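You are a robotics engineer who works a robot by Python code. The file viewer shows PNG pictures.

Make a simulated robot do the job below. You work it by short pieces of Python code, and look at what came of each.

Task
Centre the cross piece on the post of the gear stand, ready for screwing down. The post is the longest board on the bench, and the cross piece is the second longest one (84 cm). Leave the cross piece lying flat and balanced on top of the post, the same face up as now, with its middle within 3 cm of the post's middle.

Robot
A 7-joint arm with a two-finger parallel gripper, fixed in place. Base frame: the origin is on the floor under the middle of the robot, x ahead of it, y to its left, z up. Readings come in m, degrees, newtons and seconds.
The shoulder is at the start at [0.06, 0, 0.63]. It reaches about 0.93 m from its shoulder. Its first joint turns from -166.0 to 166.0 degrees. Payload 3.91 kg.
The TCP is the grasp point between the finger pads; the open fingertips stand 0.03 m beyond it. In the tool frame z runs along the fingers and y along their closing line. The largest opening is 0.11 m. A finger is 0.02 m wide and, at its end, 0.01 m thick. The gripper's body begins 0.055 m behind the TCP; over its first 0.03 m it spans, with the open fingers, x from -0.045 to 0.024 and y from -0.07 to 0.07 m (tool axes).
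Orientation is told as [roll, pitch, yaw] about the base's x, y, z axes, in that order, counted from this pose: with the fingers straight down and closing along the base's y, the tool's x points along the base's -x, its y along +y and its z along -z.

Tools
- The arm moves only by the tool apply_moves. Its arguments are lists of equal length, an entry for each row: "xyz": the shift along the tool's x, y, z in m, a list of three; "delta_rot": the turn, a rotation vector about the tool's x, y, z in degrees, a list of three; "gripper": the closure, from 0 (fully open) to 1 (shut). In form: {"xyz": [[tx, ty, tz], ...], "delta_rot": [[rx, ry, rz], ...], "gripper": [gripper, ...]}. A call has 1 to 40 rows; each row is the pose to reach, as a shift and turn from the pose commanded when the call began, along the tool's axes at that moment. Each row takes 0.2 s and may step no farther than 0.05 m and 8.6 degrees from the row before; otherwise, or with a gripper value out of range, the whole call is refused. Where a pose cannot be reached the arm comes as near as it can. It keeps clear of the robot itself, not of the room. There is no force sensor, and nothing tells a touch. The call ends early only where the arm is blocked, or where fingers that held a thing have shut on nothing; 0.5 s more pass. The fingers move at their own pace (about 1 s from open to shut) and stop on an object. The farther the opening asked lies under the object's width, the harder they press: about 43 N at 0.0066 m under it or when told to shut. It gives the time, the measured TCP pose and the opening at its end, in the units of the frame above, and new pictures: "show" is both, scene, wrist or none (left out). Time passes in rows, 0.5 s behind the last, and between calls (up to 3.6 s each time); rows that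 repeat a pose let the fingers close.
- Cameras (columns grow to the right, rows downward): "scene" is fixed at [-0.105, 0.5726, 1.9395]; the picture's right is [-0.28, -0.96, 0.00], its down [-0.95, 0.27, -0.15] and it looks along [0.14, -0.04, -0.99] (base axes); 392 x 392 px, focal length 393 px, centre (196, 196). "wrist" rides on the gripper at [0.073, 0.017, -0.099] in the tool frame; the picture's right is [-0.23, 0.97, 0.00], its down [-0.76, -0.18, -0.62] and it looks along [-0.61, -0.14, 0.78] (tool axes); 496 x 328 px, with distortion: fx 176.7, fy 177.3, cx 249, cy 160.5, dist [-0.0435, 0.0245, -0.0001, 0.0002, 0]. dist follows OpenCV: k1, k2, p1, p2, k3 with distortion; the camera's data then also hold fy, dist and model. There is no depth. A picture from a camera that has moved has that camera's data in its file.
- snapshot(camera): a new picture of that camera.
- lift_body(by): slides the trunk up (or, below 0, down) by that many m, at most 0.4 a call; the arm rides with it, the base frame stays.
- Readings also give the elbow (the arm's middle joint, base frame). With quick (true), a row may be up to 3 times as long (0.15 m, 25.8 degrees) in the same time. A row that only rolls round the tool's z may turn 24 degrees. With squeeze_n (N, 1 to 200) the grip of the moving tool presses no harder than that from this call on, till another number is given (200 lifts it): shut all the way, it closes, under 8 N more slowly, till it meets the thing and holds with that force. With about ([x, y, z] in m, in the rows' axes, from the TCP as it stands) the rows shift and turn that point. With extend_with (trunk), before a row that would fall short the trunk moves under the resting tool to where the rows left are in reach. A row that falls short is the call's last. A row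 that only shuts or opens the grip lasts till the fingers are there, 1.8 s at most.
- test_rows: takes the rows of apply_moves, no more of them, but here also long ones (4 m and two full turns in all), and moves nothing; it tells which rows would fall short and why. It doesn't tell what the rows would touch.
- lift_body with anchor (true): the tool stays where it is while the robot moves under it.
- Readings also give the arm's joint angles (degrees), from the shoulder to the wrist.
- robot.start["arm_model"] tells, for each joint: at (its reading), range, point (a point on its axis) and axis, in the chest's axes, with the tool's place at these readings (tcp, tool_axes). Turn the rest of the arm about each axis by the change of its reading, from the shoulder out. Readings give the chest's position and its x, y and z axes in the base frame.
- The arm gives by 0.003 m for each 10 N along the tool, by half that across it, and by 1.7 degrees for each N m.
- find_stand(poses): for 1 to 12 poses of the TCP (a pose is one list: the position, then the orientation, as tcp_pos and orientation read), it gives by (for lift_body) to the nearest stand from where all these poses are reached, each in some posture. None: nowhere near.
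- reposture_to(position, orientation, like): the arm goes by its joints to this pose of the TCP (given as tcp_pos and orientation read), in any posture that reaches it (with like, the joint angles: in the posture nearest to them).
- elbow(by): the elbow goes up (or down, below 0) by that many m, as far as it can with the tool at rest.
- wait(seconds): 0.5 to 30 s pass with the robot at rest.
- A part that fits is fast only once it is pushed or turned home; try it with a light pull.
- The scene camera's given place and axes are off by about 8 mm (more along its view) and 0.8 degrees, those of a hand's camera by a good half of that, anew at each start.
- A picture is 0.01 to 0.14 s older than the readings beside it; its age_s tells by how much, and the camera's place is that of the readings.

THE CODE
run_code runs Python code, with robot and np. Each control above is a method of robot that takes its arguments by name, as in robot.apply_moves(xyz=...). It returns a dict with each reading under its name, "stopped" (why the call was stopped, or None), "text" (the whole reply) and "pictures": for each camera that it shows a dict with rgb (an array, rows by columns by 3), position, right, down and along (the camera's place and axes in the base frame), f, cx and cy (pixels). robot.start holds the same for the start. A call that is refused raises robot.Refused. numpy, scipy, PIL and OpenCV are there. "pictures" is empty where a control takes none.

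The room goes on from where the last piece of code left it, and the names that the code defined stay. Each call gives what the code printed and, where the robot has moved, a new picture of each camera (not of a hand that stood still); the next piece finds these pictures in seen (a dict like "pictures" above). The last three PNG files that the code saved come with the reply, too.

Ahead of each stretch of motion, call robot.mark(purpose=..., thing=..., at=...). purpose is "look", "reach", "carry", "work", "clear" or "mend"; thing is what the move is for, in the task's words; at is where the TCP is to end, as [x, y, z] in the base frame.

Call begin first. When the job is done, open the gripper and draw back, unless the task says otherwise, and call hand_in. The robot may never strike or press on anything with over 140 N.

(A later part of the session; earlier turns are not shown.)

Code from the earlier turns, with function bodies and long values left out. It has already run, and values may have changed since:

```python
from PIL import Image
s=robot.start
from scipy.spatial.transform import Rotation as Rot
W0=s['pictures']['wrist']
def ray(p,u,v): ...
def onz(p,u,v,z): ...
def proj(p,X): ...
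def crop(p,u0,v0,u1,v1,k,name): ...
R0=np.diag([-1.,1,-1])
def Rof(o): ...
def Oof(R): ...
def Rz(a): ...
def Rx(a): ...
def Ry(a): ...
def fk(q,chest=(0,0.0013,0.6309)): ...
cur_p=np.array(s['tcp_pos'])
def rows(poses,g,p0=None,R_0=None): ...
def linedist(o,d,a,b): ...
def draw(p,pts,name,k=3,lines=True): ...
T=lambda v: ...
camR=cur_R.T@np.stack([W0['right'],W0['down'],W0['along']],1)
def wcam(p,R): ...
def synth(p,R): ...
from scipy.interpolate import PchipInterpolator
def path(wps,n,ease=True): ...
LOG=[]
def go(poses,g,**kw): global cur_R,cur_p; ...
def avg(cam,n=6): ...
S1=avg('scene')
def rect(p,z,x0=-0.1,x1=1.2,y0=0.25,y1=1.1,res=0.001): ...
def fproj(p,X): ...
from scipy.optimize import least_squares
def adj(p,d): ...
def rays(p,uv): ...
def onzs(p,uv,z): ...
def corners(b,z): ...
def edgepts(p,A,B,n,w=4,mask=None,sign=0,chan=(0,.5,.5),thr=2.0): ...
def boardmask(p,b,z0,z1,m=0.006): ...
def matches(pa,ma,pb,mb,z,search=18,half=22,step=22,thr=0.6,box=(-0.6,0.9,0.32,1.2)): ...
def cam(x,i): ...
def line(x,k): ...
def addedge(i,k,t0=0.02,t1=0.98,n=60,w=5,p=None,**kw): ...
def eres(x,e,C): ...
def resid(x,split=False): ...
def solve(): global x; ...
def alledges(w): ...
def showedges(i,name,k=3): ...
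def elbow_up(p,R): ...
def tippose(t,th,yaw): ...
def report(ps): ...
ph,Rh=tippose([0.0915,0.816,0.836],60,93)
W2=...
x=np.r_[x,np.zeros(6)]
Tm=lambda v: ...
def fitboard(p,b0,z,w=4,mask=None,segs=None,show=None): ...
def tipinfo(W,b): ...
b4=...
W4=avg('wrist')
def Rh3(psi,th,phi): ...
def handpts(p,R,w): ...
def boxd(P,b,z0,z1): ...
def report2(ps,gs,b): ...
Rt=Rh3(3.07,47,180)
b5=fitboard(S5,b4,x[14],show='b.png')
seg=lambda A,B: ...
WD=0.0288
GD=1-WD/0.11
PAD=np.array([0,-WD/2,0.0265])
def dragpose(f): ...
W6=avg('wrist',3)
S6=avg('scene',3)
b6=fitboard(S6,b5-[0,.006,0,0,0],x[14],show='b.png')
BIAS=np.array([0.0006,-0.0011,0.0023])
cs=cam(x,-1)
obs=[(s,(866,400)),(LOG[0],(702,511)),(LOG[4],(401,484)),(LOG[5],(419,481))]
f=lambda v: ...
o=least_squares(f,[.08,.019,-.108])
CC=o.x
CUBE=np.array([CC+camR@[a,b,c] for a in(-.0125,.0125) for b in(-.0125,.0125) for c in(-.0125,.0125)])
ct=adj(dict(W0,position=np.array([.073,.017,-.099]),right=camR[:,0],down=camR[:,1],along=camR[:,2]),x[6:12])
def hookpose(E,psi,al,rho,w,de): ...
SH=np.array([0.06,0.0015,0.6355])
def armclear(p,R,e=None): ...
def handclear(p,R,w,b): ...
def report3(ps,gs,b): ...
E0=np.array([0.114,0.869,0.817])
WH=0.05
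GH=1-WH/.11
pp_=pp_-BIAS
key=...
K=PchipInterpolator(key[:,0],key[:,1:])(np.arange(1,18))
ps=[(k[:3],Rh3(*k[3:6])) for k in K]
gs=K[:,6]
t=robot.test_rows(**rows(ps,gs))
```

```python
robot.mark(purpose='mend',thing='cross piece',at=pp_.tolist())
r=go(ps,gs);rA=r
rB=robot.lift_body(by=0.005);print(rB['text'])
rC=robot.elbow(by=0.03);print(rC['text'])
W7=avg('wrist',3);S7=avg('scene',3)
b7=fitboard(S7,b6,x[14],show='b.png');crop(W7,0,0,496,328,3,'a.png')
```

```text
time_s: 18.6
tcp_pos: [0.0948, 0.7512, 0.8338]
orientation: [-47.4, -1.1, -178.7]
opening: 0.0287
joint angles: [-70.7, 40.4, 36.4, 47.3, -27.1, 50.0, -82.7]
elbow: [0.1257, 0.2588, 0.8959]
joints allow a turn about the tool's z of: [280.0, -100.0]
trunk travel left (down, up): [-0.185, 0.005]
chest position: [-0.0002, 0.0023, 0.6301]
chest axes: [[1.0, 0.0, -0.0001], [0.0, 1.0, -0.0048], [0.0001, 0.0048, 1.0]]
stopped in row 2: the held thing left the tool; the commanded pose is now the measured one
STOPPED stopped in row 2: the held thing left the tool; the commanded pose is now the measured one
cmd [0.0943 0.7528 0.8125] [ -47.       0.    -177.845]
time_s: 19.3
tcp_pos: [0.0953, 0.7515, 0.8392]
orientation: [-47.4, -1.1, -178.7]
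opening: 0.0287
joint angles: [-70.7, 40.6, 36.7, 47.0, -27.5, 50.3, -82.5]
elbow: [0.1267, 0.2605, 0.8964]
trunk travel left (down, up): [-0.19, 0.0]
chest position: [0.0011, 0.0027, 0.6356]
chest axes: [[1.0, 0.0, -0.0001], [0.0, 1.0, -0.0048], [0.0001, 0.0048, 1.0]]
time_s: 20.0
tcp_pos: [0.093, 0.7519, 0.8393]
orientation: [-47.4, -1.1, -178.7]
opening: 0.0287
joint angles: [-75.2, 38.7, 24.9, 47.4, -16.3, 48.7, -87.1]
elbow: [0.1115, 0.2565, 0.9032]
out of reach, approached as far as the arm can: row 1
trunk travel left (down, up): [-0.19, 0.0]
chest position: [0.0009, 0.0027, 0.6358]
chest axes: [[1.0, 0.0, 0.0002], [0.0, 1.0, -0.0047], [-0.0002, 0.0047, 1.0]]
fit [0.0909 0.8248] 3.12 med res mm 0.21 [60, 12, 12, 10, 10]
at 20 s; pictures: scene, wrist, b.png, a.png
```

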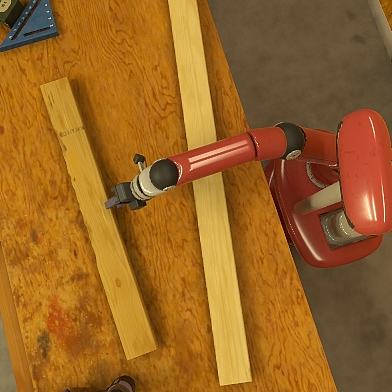

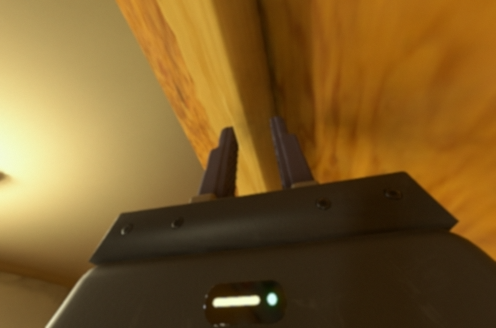

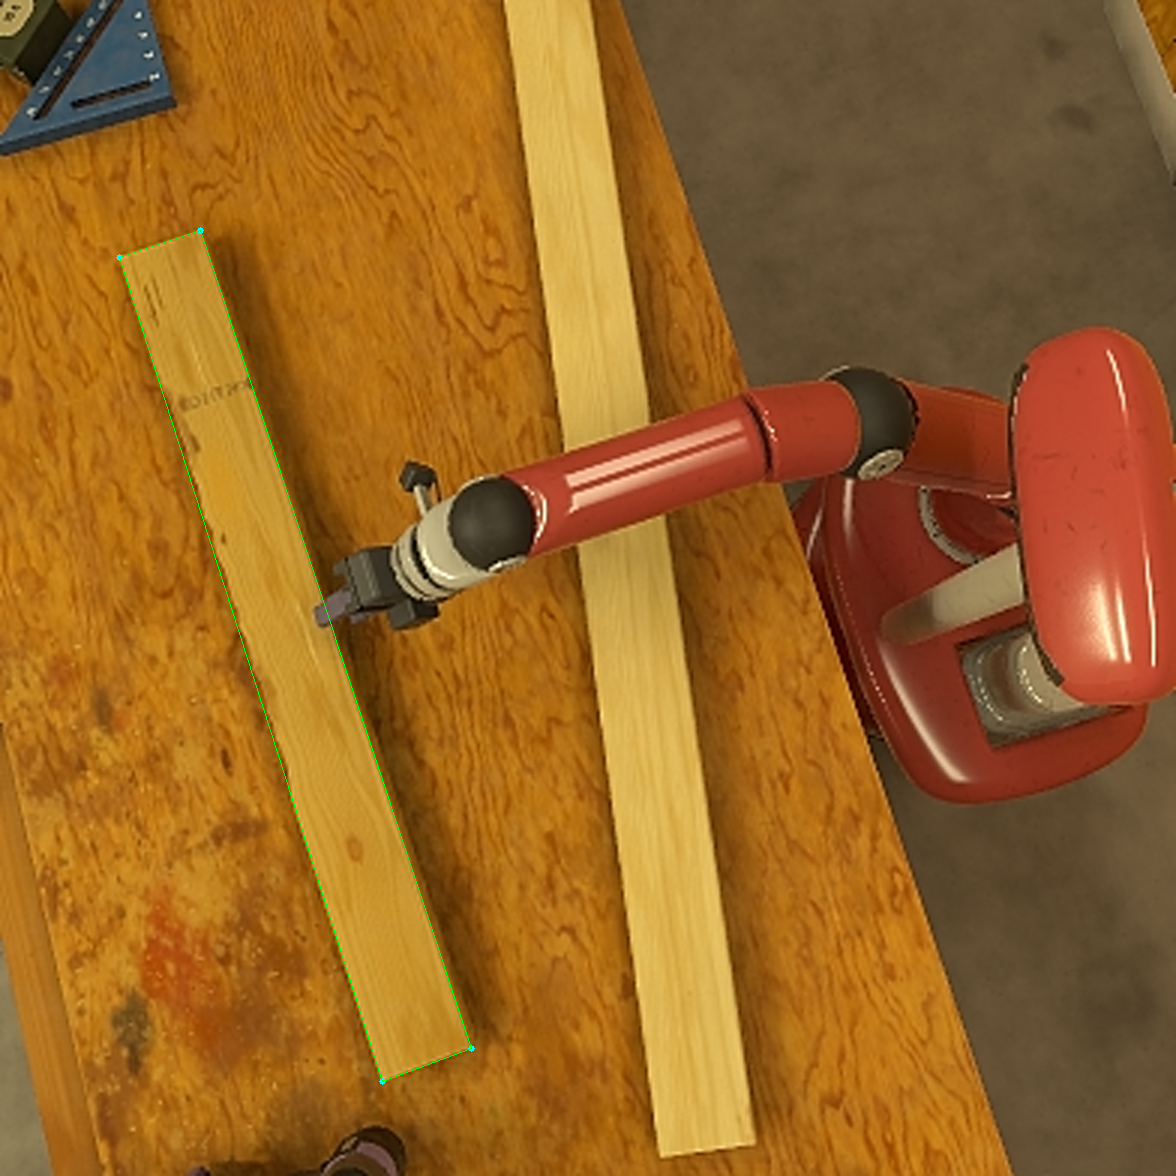

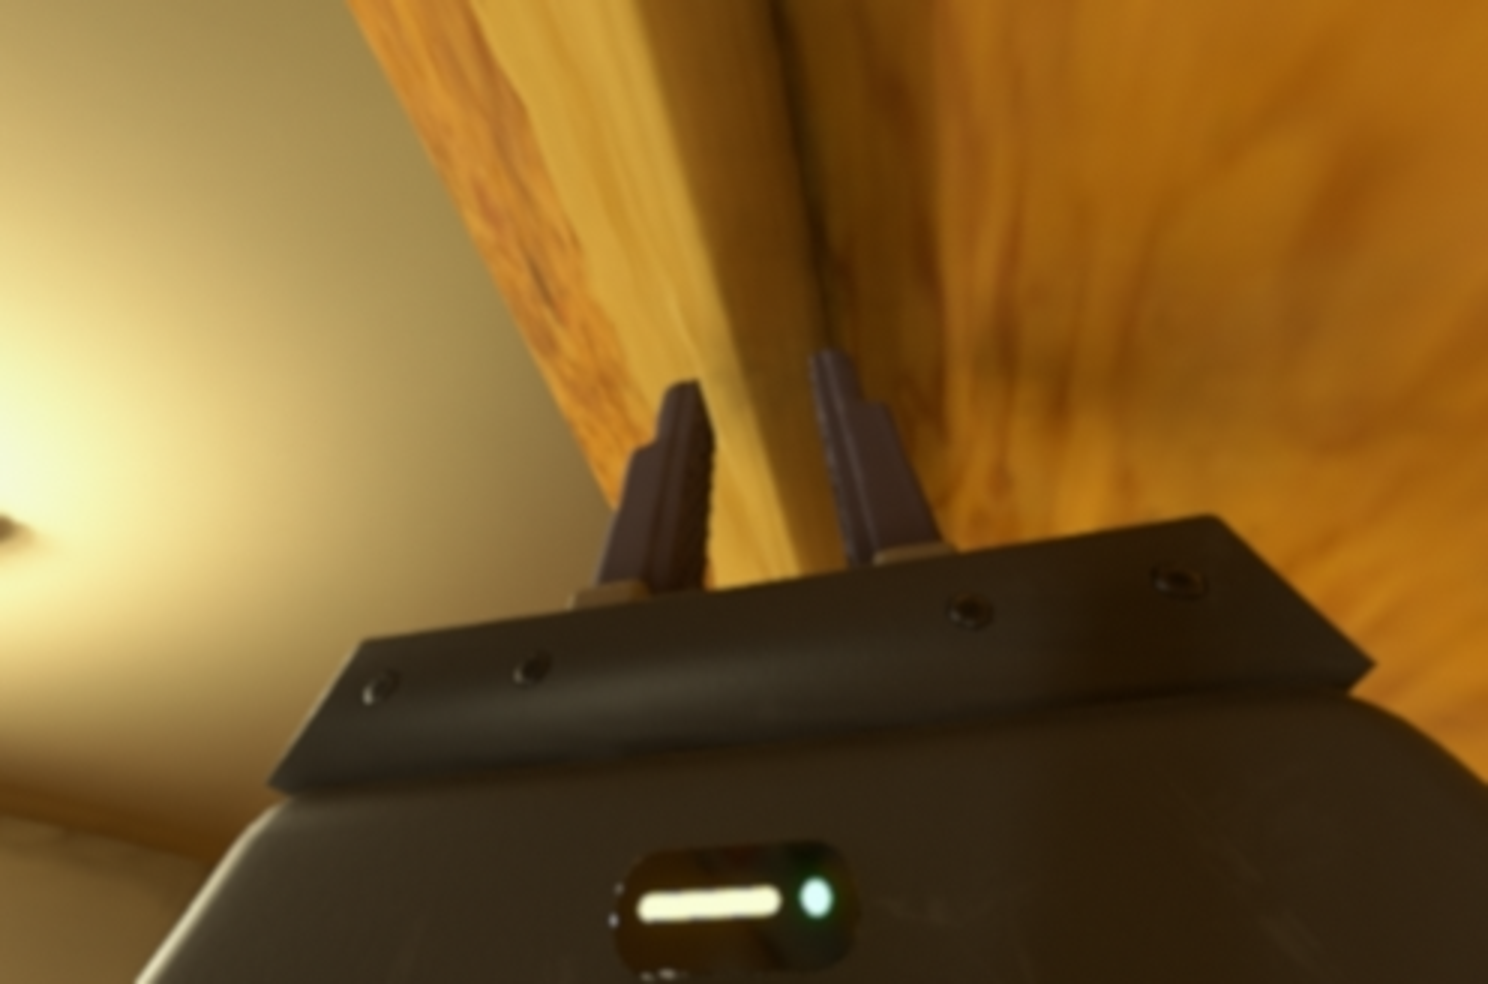

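```python
cur_p=np.array([0.0944,0.7515,0.8392]);cur_R=Rof([-47.4,-1.1,-178.7]);BIAS=np.zeros(3)
e3=Rot.from_matrix(cur_R@R0.T).as_euler('ZXZ',degrees=True);print(e3)
pp_,Rp=hookpose([0.116,0.835,0.832],3.1,19,17,WH,0.008)
key=np.array([[0,*cur_p,e3[0],e3[1],e3[2]%360,GD],[2,.094,.753,.857,2.4,50,167,GH],[5,.093,.762,.870,2.6,55,143,GH],[8,.092,.775,.872,2.8,60,119,GH],[11,.0905,.791,.868,3,65.3,95,GH],[13,.089,.805,.862,3.1,69,79.7,GH],[15,*pp_,3.1,71,73,GH]])
K=PchipInterpolator(key[:,0],key[:,1:])(np.arange(1,16));ps=[(k[:3],Rh3(*k[3:6])) for k in K];gs=K[:,6]
report3(ps,gs,b7);print([float(round(np.degrees(Rot.from_matrix(a[1].T@b[1]).magnitude()),1)) for a,b in zip([(cur_p,cur_R)]+ps,ps)])
t=robot.test_rows(**rows(ps,gs));print(t['text'])
if t['text'].startswith('every'):
    robot.mark(purpose='mend',thing='cross piece',at=pp_.tolist())
    r=go(ps,gs)
    print(armclear(cur_p,cur_R),armclear(cur_p,cur_R,r['elbow']))
    W8=avg('wrist',4);S8=avg('scene',4)
    crop(W8,0,0,496,328,3,'a.png');crop(S8,60,100,360,260,5,'b.png')
```

```text
[  2.3113  47.4097 178.5058]
[0.0942 0.752  0.8493] D 0.693 upper 0.083 fore 0.107 fing 0.0215 body 0.0989 cam-bench 0.026 post 0.141
[0.094 0.753 0.857] D 0.693 upper 0.085 fore 0.110 fing 0.0213 body 0.1025 cam-bench 0.031 post 0.135
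[0.0937 0.7551 0.8628] D 0.692 upper 0.086 fore 0.112 fing 0.0204 body 0.1054 cam-bench 0.036 post 0.126
[0.0934 0.7583 0.8674] D 0.692 upper 0.087 fore 0.112 fing 0.0199 body 0.1042 cam-bench 0.042 post 0.117
[0.093 0.762 0.87 ] D 0.691 upper 0.088 fore 0.111 fing 0.0178 body 0.1015 cam-bench 0.046 post 0.110
[0.0927 0.7659 0.871 ] D 0.689 upper 0.088 fore 0.109 fing 0.0148 body 0.0990 cam-bench 0.049 post 0.104
[0.0924 0.7703 0.8717] D 0.688 upper 0.088 fore 0.107 fing 0.0149 body 0.0942 cam-bench 0.052 post 0.101
[0.092 0.775 0.872] D 0.687 upper 0.087 fore 0.104 fing 0.0182 body 0.0884 cam-bench 0.055 post 0.099
[0.0916 0.7799 0.8714] D 0.686 upper 0.085 fore 0.100 fing 0.0214 body 0.0826 cam-bench 0.056 post 0.100
[0.0911 0.7852 0.8699] D 0.684 upper 0.084 fore 0.095 fing 0.0242 body 0.0767 cam-bench 0.050 post 0.103
[0.0905 0.791  0.868 ] D 0.683 upper 0.081 fore 0.090 fing 0.0271 body 0.0713 cam-bench 0.043 post 0.107
[0.0898 0.7978 0.8652] D 0.683 upper 0.077 fore 0.084 fing 0.0258 body 0.0634 cam-bench 0.037 post 0.113
[0.089 0.805 0.862] D 0.683 upper 0.072 fore 0.077 fing 0.0196 body 0.0524 cam-bench 0.032 post 0.118
[0.0882 0.812  0.8596] D 0.685 upper 0.065 fore 0.071 fing 0.0154 body 0.0433 cam-bench 0.029 post 0.124
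[0.0872 0.819  0.8576] D 0.689 upper 0.057 fore 0.066 fing 0.0124 body 0.0351 cam-bench 0.026 post 0.131
[5.4, 6.3, 7.5, 8.4, 8.4, 8.1, 8.1, 8.1, 8.2, 8.2, 8.1, 8.6, 7.1, 4.4, 2.6]
every row is in reach
time_s: 23.5
tcp_pos: [0.087, 0.8192, 0.8561]
orientation: [40.6, -64.6, 49.6]
opening: 0.05
joint angles: [-82.9, 41.4, 8.1, 49.3, 6.6, 18.8, 4.6]
elbow: [0.0904, 0.2736, 0.8885]
joints allow a turn about the tool's z of: [200.0, -210.0]
trunk travel left (down, up): [-0.19, 0.0]
chest position: [0.0009, 0.0029, 0.6359]
chest axes: [[1.0, 0.0, 0.0002], [0.0, 1.0, -0.005], [-0.0002, 0.005, 1.0]]
cmd [0.0872 0.819  0.8576] [ 40.3349 -64.7163  49.8998]
(np.float64(0.6885725718261745), array([0.0768, 0.2802, 0.888 ]), np.float64(0.056906965050199085), np.float64(0.06551423239665853)) (np.float64(0.6885725718261745), array([0.0904, 0.2736, 0.8885]), np.float64(0.06105034213809961), np.float64(0.06556859694185921))
at 23 s; pictures: scene, wrist, a.png, b.png
```

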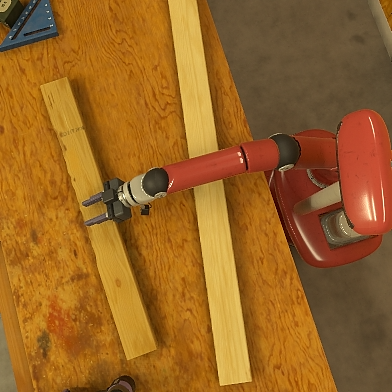

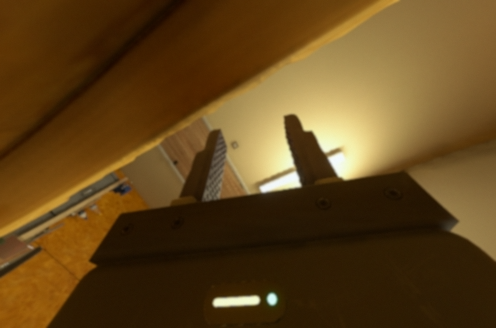

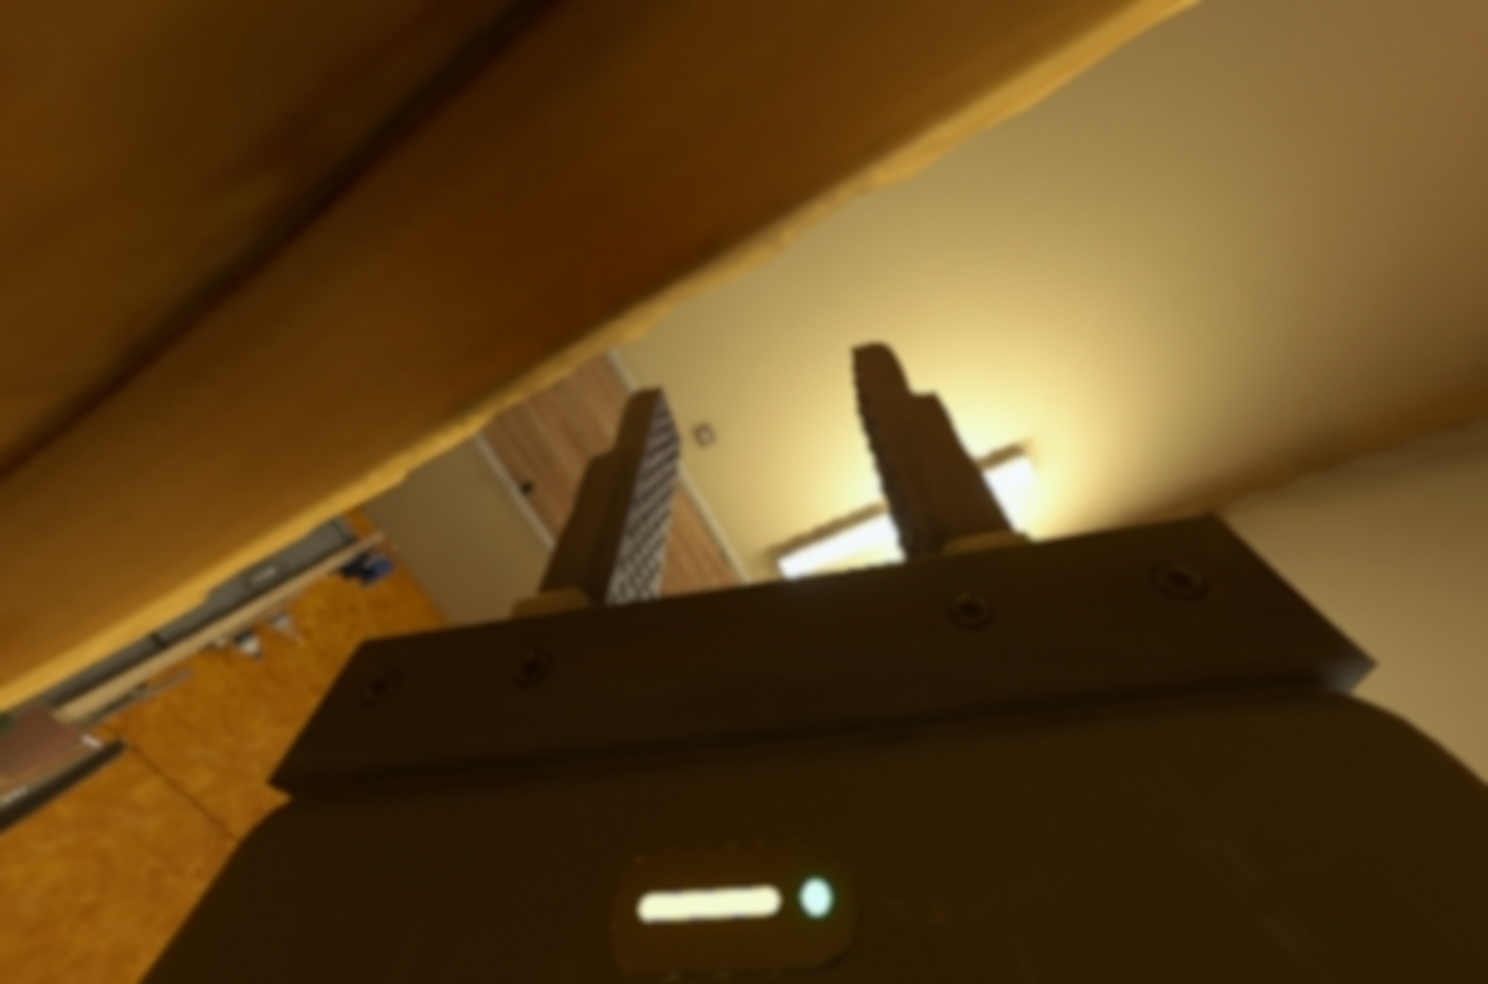

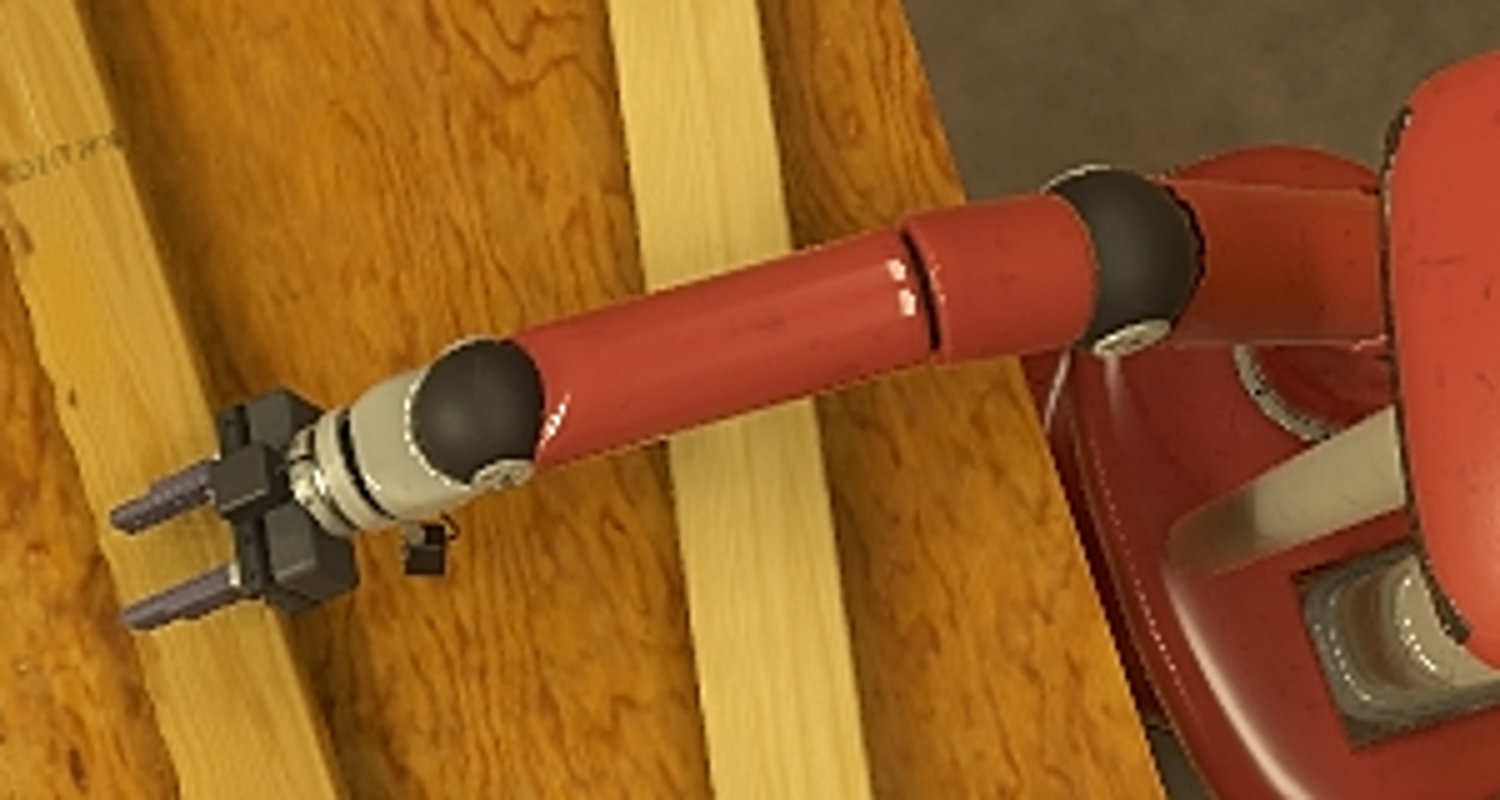

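```python
def wcam2(p,R,rgb):
    d=wcam(p,R);d['position']=np.array(p)+R@[.073,.017,-.099];d['rgb']=rgb;return adj(d,x[6:12])
def edgez(c,b):
    C=corners(b,0.817);pts=edgepts(c,C[0]+(C[1]-C[0])*.35,C[0]+(C[1]-C[0])*.65,40,8,mask=None);n=np.array([-np.sin(b[2]),np.cos(b[2]),0]);dd=rays(c,pts)
    P=c['position']+dd*(((C[0]-c['position'])@n)/(dd@n))[:,None];k=np.polyfit(P[:,0]-.1,P[:,2],1);return np.median(P[:,2]),k
print('W2',edgez(wcam2(ph+[.0006,-.0011,.0023],Rh,W2['rgb']),x[20:25]))
print('W4',edgez(wcam2(LOG[3]['tcp_pos'],Rof(LOG[3]['orientation']),W4['rgb']),b4),np.array(LOG[3]['tcp_pos'])+Rof(LOG[3]['orientation'])@[.01,0,.03])
print('W8',edgez(wcam2(cur_p,cur_R,W8['rgb']),b7))
for r_ in [s]+LOG+[rB,rC]:
    w=np.array(r_['tcp_pos'])-.205*Rof(r_['orientation'])[:,2];sh=np.array([.06,r_['chest axes'][2][1]*.63-.0014,.6306 if r_['chest position'][2]<.634 else .6356]);e=np.array(r_['elbow'])
    J=fk(r_['joint angles'])[2]
    print('%.4f %.4f D %.4f Dfk %.4f'%(np.linalg.norm(e-sh),np.linalg.norm(w-e),np.linalg.norm(w-sh),np.linalg.norm(J[5]-J[1])))
```

```text
W2 (np.float64(0.8168521072263828), array([-0.0064,  0.8169]))
W4 (np.float64(0.8164887698326249), array([-0.0052,  0.8169])) [0.0918 0.8068 0.8178]
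W8 (np.float64(0.8183100580234837), array([0.0025, 0.8185]))
0.3769 0.3498 D 0.6331 Dfk 0.6331
0.3730 0.3522 D 0.7071 Dfk 0.7068
0.3758 0.3496 D 0.7003 Dfk 0.7004
0.3744 0.3514 D 0.6711 Dfk 0.6702
0.3771 0.3492 D 0.6808 Dfk 0.6792
0.3760 0.3514 D 0.7038 Dfk 0.7021
0.3769 0.3502 D 0.6823 Dfk 0.6813
0.3753 0.3510 D 0.6907 Dfk 0.6902
0.3725 0.3538 D 0.6879 Dfk 0.6863
0.3735 0.3507 D 0.6912 Dfk 0.6908
0.3732 0.3528 D 0.6915 Dfk 0.6900
at 23 s; pictures: none, as the robot has not moved
```

```python
BIAS=np.array([0,0,-0.0013])
def elbow_up(p,R):
    w=np.array(p)-0.205*R[:,2];d=w-SH;D=np.linalg.norm(d);a,b=0.375,0.3508
    if D>a+b:return w,None,D
    u=d/D;l=(a*a-b*b+D*D)/(2*D);h=np.sqrt(a*a-l*l);n=np.array([0,0,1.])-u[2]*u;n/=np.linalg.norm(n)
    return w,SH+l*u+h*n,D
def hk(xx,y,z,psi,al,rho,w=WH,de=0.009):
    p,R=hookpose([xx,y,z],psi,al,rho,w,de);return p-BIAS,R
ps=[hk(.115,y,z,3.1,al,17) for y,z,al in((.841,.830,18.6),(.851,.8265,18),(.860,.8235,17.4),(.866,.8215,17.1),(.869,.8203,17))]
report3(ps,[GH]*5,b7)
t=robot.test_rows(**rows(ps,GH));print(t['text'])
if t['text'].startswith('every') and min(armclear(p+BIAS,R)[2] for p,R in ps)>0.005:
    robot.mark(purpose='reach',thing='cross piece',at=ps[-1][0].tolist())
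    r=go(ps,GH)
    print(armclear(cur_p+BIAS,cur_R),armclear(cur_p,cur_R,r['elbow']))
    W9=avg('wrist',4);S9=avg('scene',4);print('W9',edgez(wcam2(cur_p+BIAS,cur_R,W9['rgb']),b7))
    crop(W9,0,0,496,328,3,'a.png');crop(S9,60,100,360,260,5,'b.png')
```

```text
[0.0862 0.8257 0.8565] D 0.693 upper 0.051 fore 0.061 fing 0.0102 body 0.0280 cam-bench 0.023 post 0.137
[0.0862 0.8355 0.8528] D 0.699 upper 0.037 fore 0.052 fing 0.0067 body 0.0181 cam-bench 0.018 post 0.147
[0.0862 0.8442 0.8497] D 0.704 upper 0.024 fore 0.042 fing 0.0038 body 0.0110 cam-bench 0.013 post 0.156
[0.0862 0.8501 0.8476] D 0.708 upper 0.014 fore 0.035 fing 0.0049 body 0.0085 cam-bench 0.010 post 0.161
[0.0862 0.853  0.8464] D 0.710 upper 0.008 fore 0.031 fing 0.0043 body 0.0071 cam-bench 0.009 post 0.164
every row is in reach
time_s: 25.0
tcp_pos: [0.0858, 0.8528, 0.8448]
orientation: [43.3, -66.2, 47.3]
opening: 0.05
joint angles: [-84.4, 50.2, 7.2, 35.6, 5.8, 21.6, 5.0]
elbow: [0.0826, 0.3118, 0.845]
joints allow a turn about the tool's z of: [190.0, -200.0]
trunk travel left (down, up): [-0.19, 0.0]
chest position: [0.0009, 0.003, 0.6358]
chest axes: [[1.0, 0.0, 0.0002], [0.0, 1.0, -0.0053], [-0.0002, 0.0053, 1.0]]
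cmd [0.0862 0.853  0.8464] [ 43.7205 -66.1375  46.8205]
(np.float64(0.7099688801652099), array([0.0775, 0.3123, 0.8447]), np.float64(0.008060998951804364), np.float64(0.03142226854348851)) (np.float64(0.7104634207554347), array([0.0826, 0.3118, 0.845 ]), np.float64(0.008551721727413732), np.float64(0.032087691599545845))
W9 (np.float64(0.8165714928607668), array([-0.0066,  0.8166]))
at 25 s; pictures: scene, wrist, a.png, b.png
```

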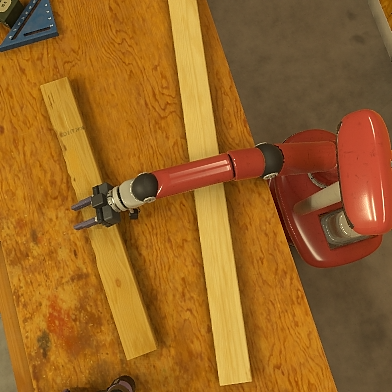

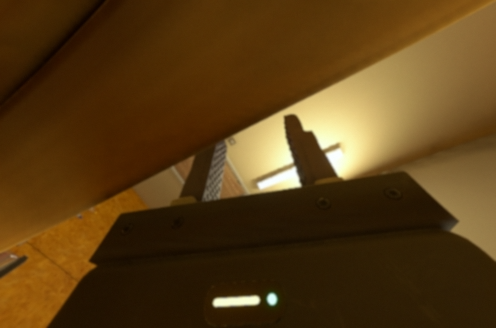

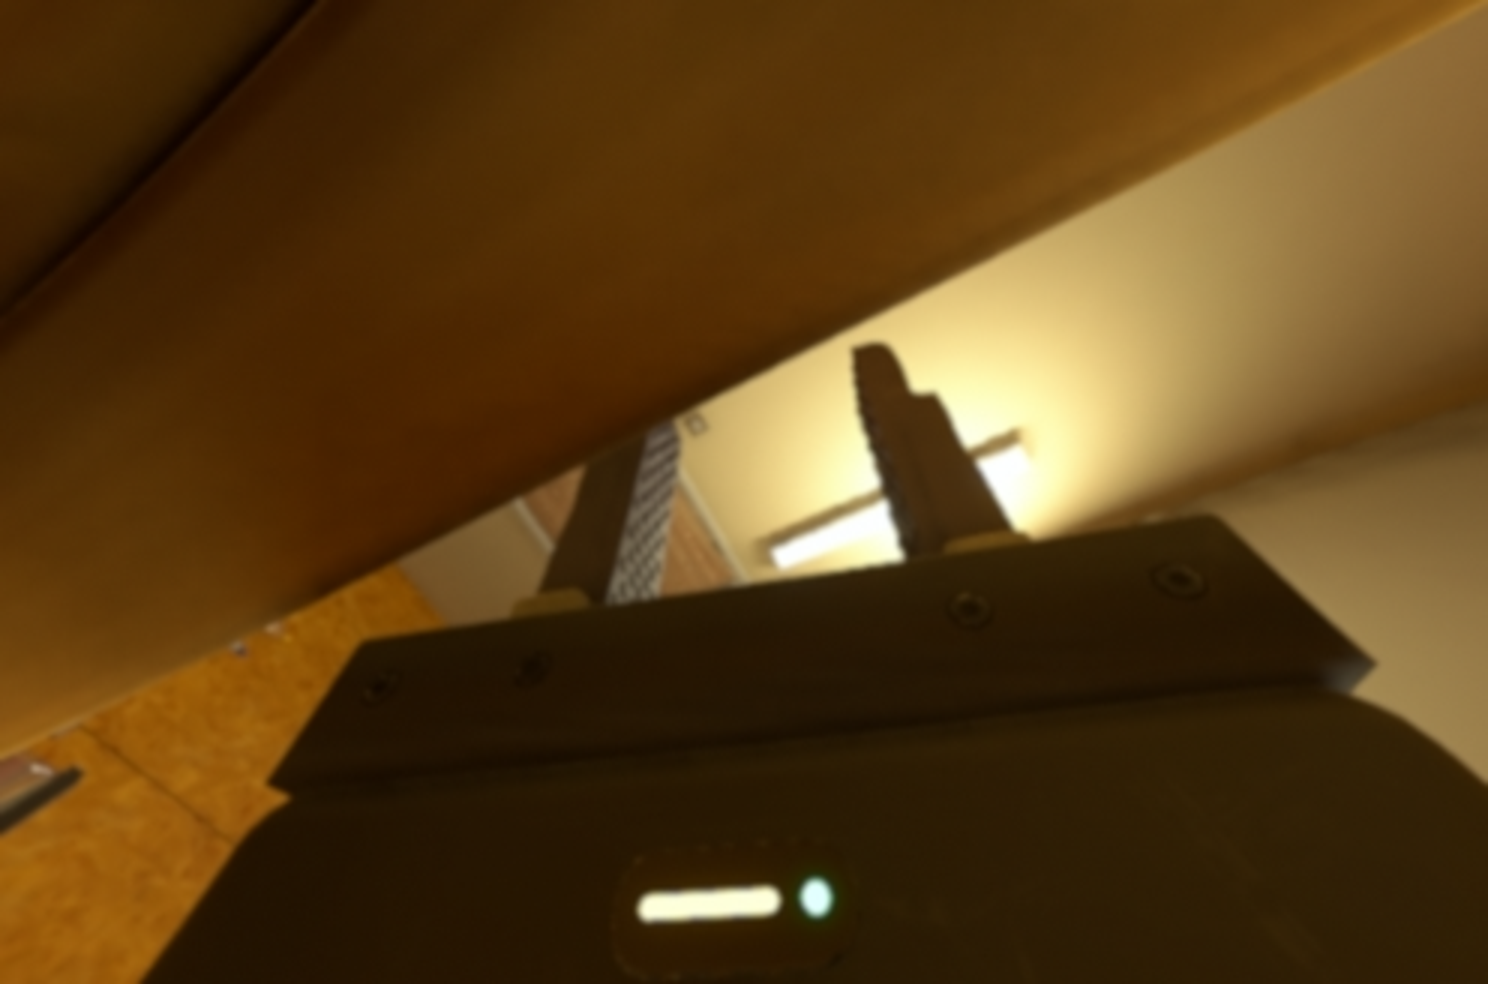

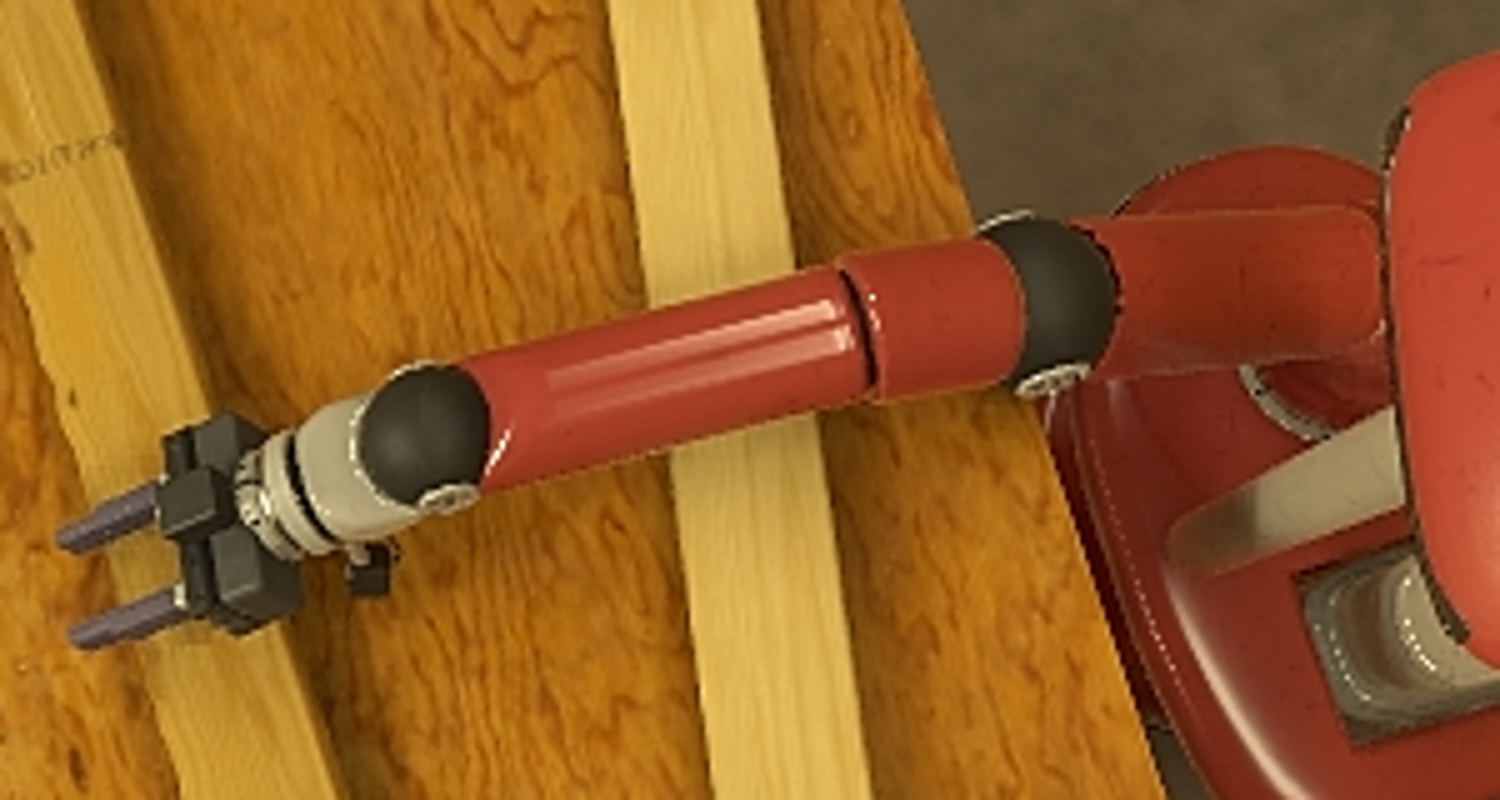

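```python
ps=[hk(.115,y,z,3.1,al,17) for y,z,al in((.8693,.8170,17.2),(.8696,.8135,17.7),(.8696,.8105,18.2),(.8680,.8090,18.9),(.8645,.8090,20.0),(.860,.8090,21.3),(.856,.8090,22.5))]
report3(ps,[GH]*7,b7)
t=robot.test_rows(**rows(ps,GH));print(t['text'])
if t['text'].startswith('every') and min(armclear(p+BIAS,R)[2] for p,R in ps)>0.002:
    robot.mark(purpose='work',thing='cross piece',at=ps[-1][0].tolist())
    r=go(ps,GH)
    print(armclear(cur_p,cur_R,r['elbow']))
    W10=avg('wrist',3);S10=avg('scene',3)
    b10=fitboard(S10,b7-[0,.006,0,0,0],x[14],w=6,show='b.png');crop(W10,0,0,496,328,2,'a.png')
    print('contact pt',np.array(r['tcp_pos'])+Rof(r['orientation'])@[.01,-.034,.021])
```

```text
[0.0862 0.8534 0.8431] D 0.710 upper 0.008 fore 0.030 fing 0.0010 body 0.0041 cam-bench 0.006 post 0.164
[0.0862 0.8539 0.8398] D 0.710 upper 0.006 fore 0.029 fing -0.0024 body 0.0013 cam-bench 0.004 post 0.165
[0.0862 0.8542 0.8369] D 0.710 upper 0.005 fore 0.027 fing -0.0053 body -0.0010 cam-bench 0.002 post 0.165
[0.0862 0.8529 0.8356] D 0.710 upper 0.005 fore 0.028 fing -0.0066 body -0.0016 cam-bench 0.003 post 0.163
[0.0862 0.8499 0.8358] D 0.710 upper 0.008 fore 0.031 fing -0.0064 body -0.0001 cam-bench 0.006 post 0.160
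[0.0861 0.8459 0.8361] D 0.710 upper 0.011 fore 0.035 fing -0.0062 body 0.0020 cam-bench 0.009 post 0.156
[0.0861 0.8425 0.8364] D 0.710 upper 0.013 fore 0.038 fing -0.0060 body 0.0059 cam-bench 0.012 post 0.152
every row is in reach
time_s: 26.7
tcp_pos: [0.086, 0.8438, 0.8427]
orientation: [36.3, -63.1, 53.6]
opening: 0.0499
joint angles: [-85.0, 49.7, 5.8, 34.7, 5.1, 27.2, 6.5]
elbow: [0.0833, 0.3086, 0.8471]
joints allow a turn about the tool's z of: [180.0, -200.0]
trunk travel left (down, up): [-0.19, 0.0]
chest position: [0.0008, 0.0027, 0.6359]
chest axes: [[1.0, -0.0001, 0.0003], [0.0001, 1.0, -0.0046], [-0.0003, 0.0046, 1.0]]
cmd [0.0861 0.8425 0.8364] [ 35.2163 -62.0688  54.4782]
(np.float64(0.7101094453492701), array([0.0833, 0.3086, 0.8471]), np.float64(0.01176448786857022), np.float64(0.03687472324098799))
fit [0.0907 0.8146] 2.23 med res mm 0.27 [58, 12, 12, 10, 10]
contact pt [0.115  0.8579 0.817 ]
at 27 s; pictures: scene, wrist, b.png, a.png
```

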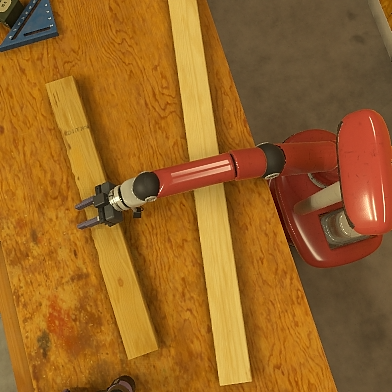

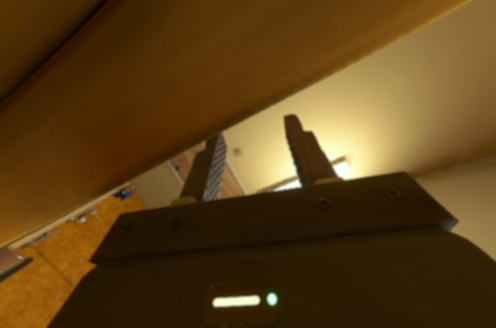

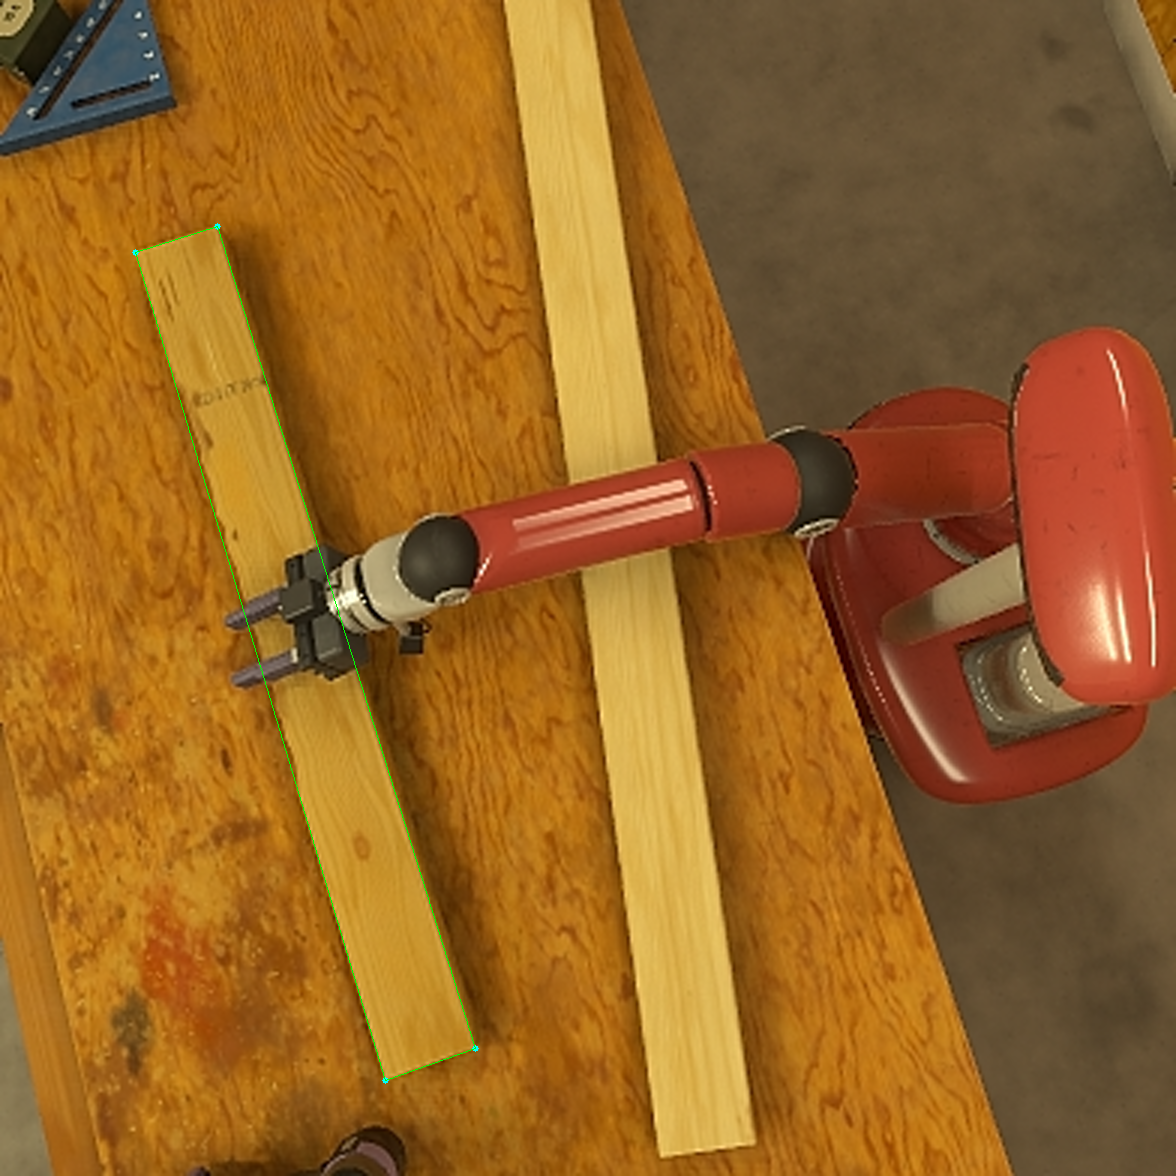

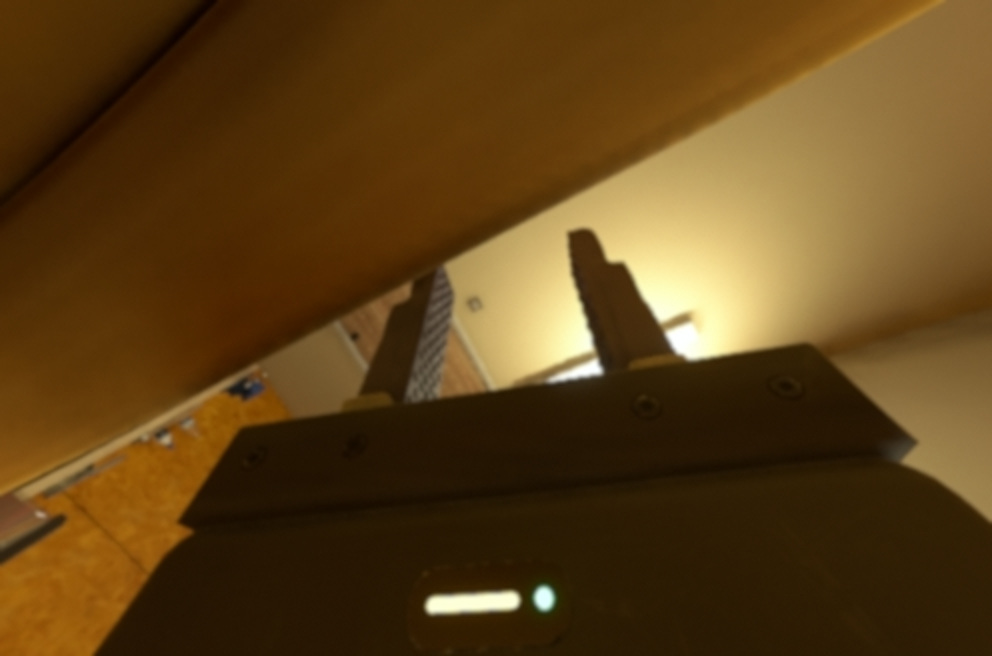

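```python
def pull(y):
    f=(.856-y)/(.856-.644)
    al=np.interp(-y,[-.856,-.84,-.82,-.80,-.76,-.72,-.67,-.64],[22.5,26.5,32,37,47,55,62,65])
    return hk(.115+.0055*f,y,np.interp(al,[35,55],[.809,.811]),np.interp(-y,[-.856,-.845,-.68,-.6],[3.1,1.6,-9.1,-9.1]),al,np.interp(-y,[-.856,-.85,-.79],[17,16.5,0]))
n=18;tt=np.arange(1,n+1)/n;tt=.4*tt+.6*(3*tt**2-2*tt**3)
ps=[pull(.856-(.856-.668)*a) for a in tt]
for p,R in ps:
    D,e,u,fo=armclear(p+BIAS,R);print(p,'%.3f %.3f %.3f'%(D,u,fo),handclear(p+BIAS,R,WH,b7).split('cam')[1])
t=robot.test_rows(**rows(ps,GH));print(t['text'])
if t['text'].startswith('every') and min(armclear(p+BIAS,R)[2] for p,R in ps)>0.008:
    robot.mark(purpose='work',thing='cross piece',at=ps[-1][0].tolist())
    r=go(ps,GH)
    W11=avg('wrist',3);S11=avg('scene',3)
    b11=fitboard(S11,[.09,.627,np.radians(-9.1),*b10[3:]],x[14],w=5,show='b.png');crop(W11,0,0,496,328,2,'a.png')
```

```text
[0.0859 0.8381 0.8364] 0.709 0.018 0.042 -bench 0.015 post 0.147
[0.0853 0.8319 0.8359] 0.707 0.024 0.048 -bench 0.018 post 0.141
[0.0847 0.824  0.8352] 0.706 0.030 0.054 -bench 0.022 post 0.133
[0.084  0.8147 0.8344] 0.705 0.036 0.061 -bench 0.025 post 0.124
[0.0834 0.8042 0.8334] 0.704 0.042 0.068 -bench 0.024 post 0.114
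[0.0828 0.7926 0.8325] 0.703 0.049 0.075 -bench 0.024 post 0.102
[0.0824 0.7803 0.8319] 0.702 0.055 0.082 -bench 0.024 post 0.090
[0.0827 0.7688 0.8328] 0.703 0.058 0.088 -bench 0.024 post 0.081
[0.083  0.7571 0.8336] 0.705 0.059 0.093 -bench 0.024 post 0.074
[0.0834 0.7451 0.8342] 0.705 0.063 0.099 -bench 0.024 post 0.068
[0.0838 0.7334 0.8347] 0.705 0.068 0.104 -bench 0.024 post 0.065
[0.0842 0.7221 0.8352] 0.705 0.071 0.109 -bench 0.024 post 0.065
[0.0846 0.7111 0.8353] 0.702 0.079 0.115 -bench 0.024 post 0.064
[0.085  0.701  0.8354] 0.699 0.086 0.120 -bench 0.024 post 0.065
[0.0854 0.6919 0.8355] 0.697 0.092 0.125 -bench 0.024 post 0.066
[0.0857 0.684  0.8355] 0.695 0.097 0.129 -bench 0.024 post 0.065
[0.086  0.6774 0.8355] 0.692 0.102 0.132 -bench 0.024 post 0.065
[0.0862 0.6724 0.8355] 0.691 0.105 0.134 -bench 0.024 post 0.065
every row is in reach
time_s: 30.7
tcp_pos: [0.0863, 0.6738, 0.8373]
orientation: [0.1, -28.3, 80.8]
opening: 0.05
joint angles: [-91.0, 33.5, -4.8, 47.1, -0.5, 71.1, 7.0]
elbow: [0.055, 0.2375, 0.9266]
joints allow a turn about the tool's z of: [170.0, -190.0]
trunk travel left (down, up): [-0.19, 0.0]
chest position: [0.0007, 0.0026, 0.6359]
chest axes: [[1.0, 0.0, 0.0005], [0.0, 1.0, -0.0046], [-0.0005, 0.0046, 1.0]]
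cmd [0.0862 0.6724 0.8355] [  0.  -27.8  80.9]
fit [0.0845 0.6287] -9.14 med res mm 0.51 [55, 12, 12, 10, 10]
at 31 s; pictures: scene, wrist, b.png, a.png
```

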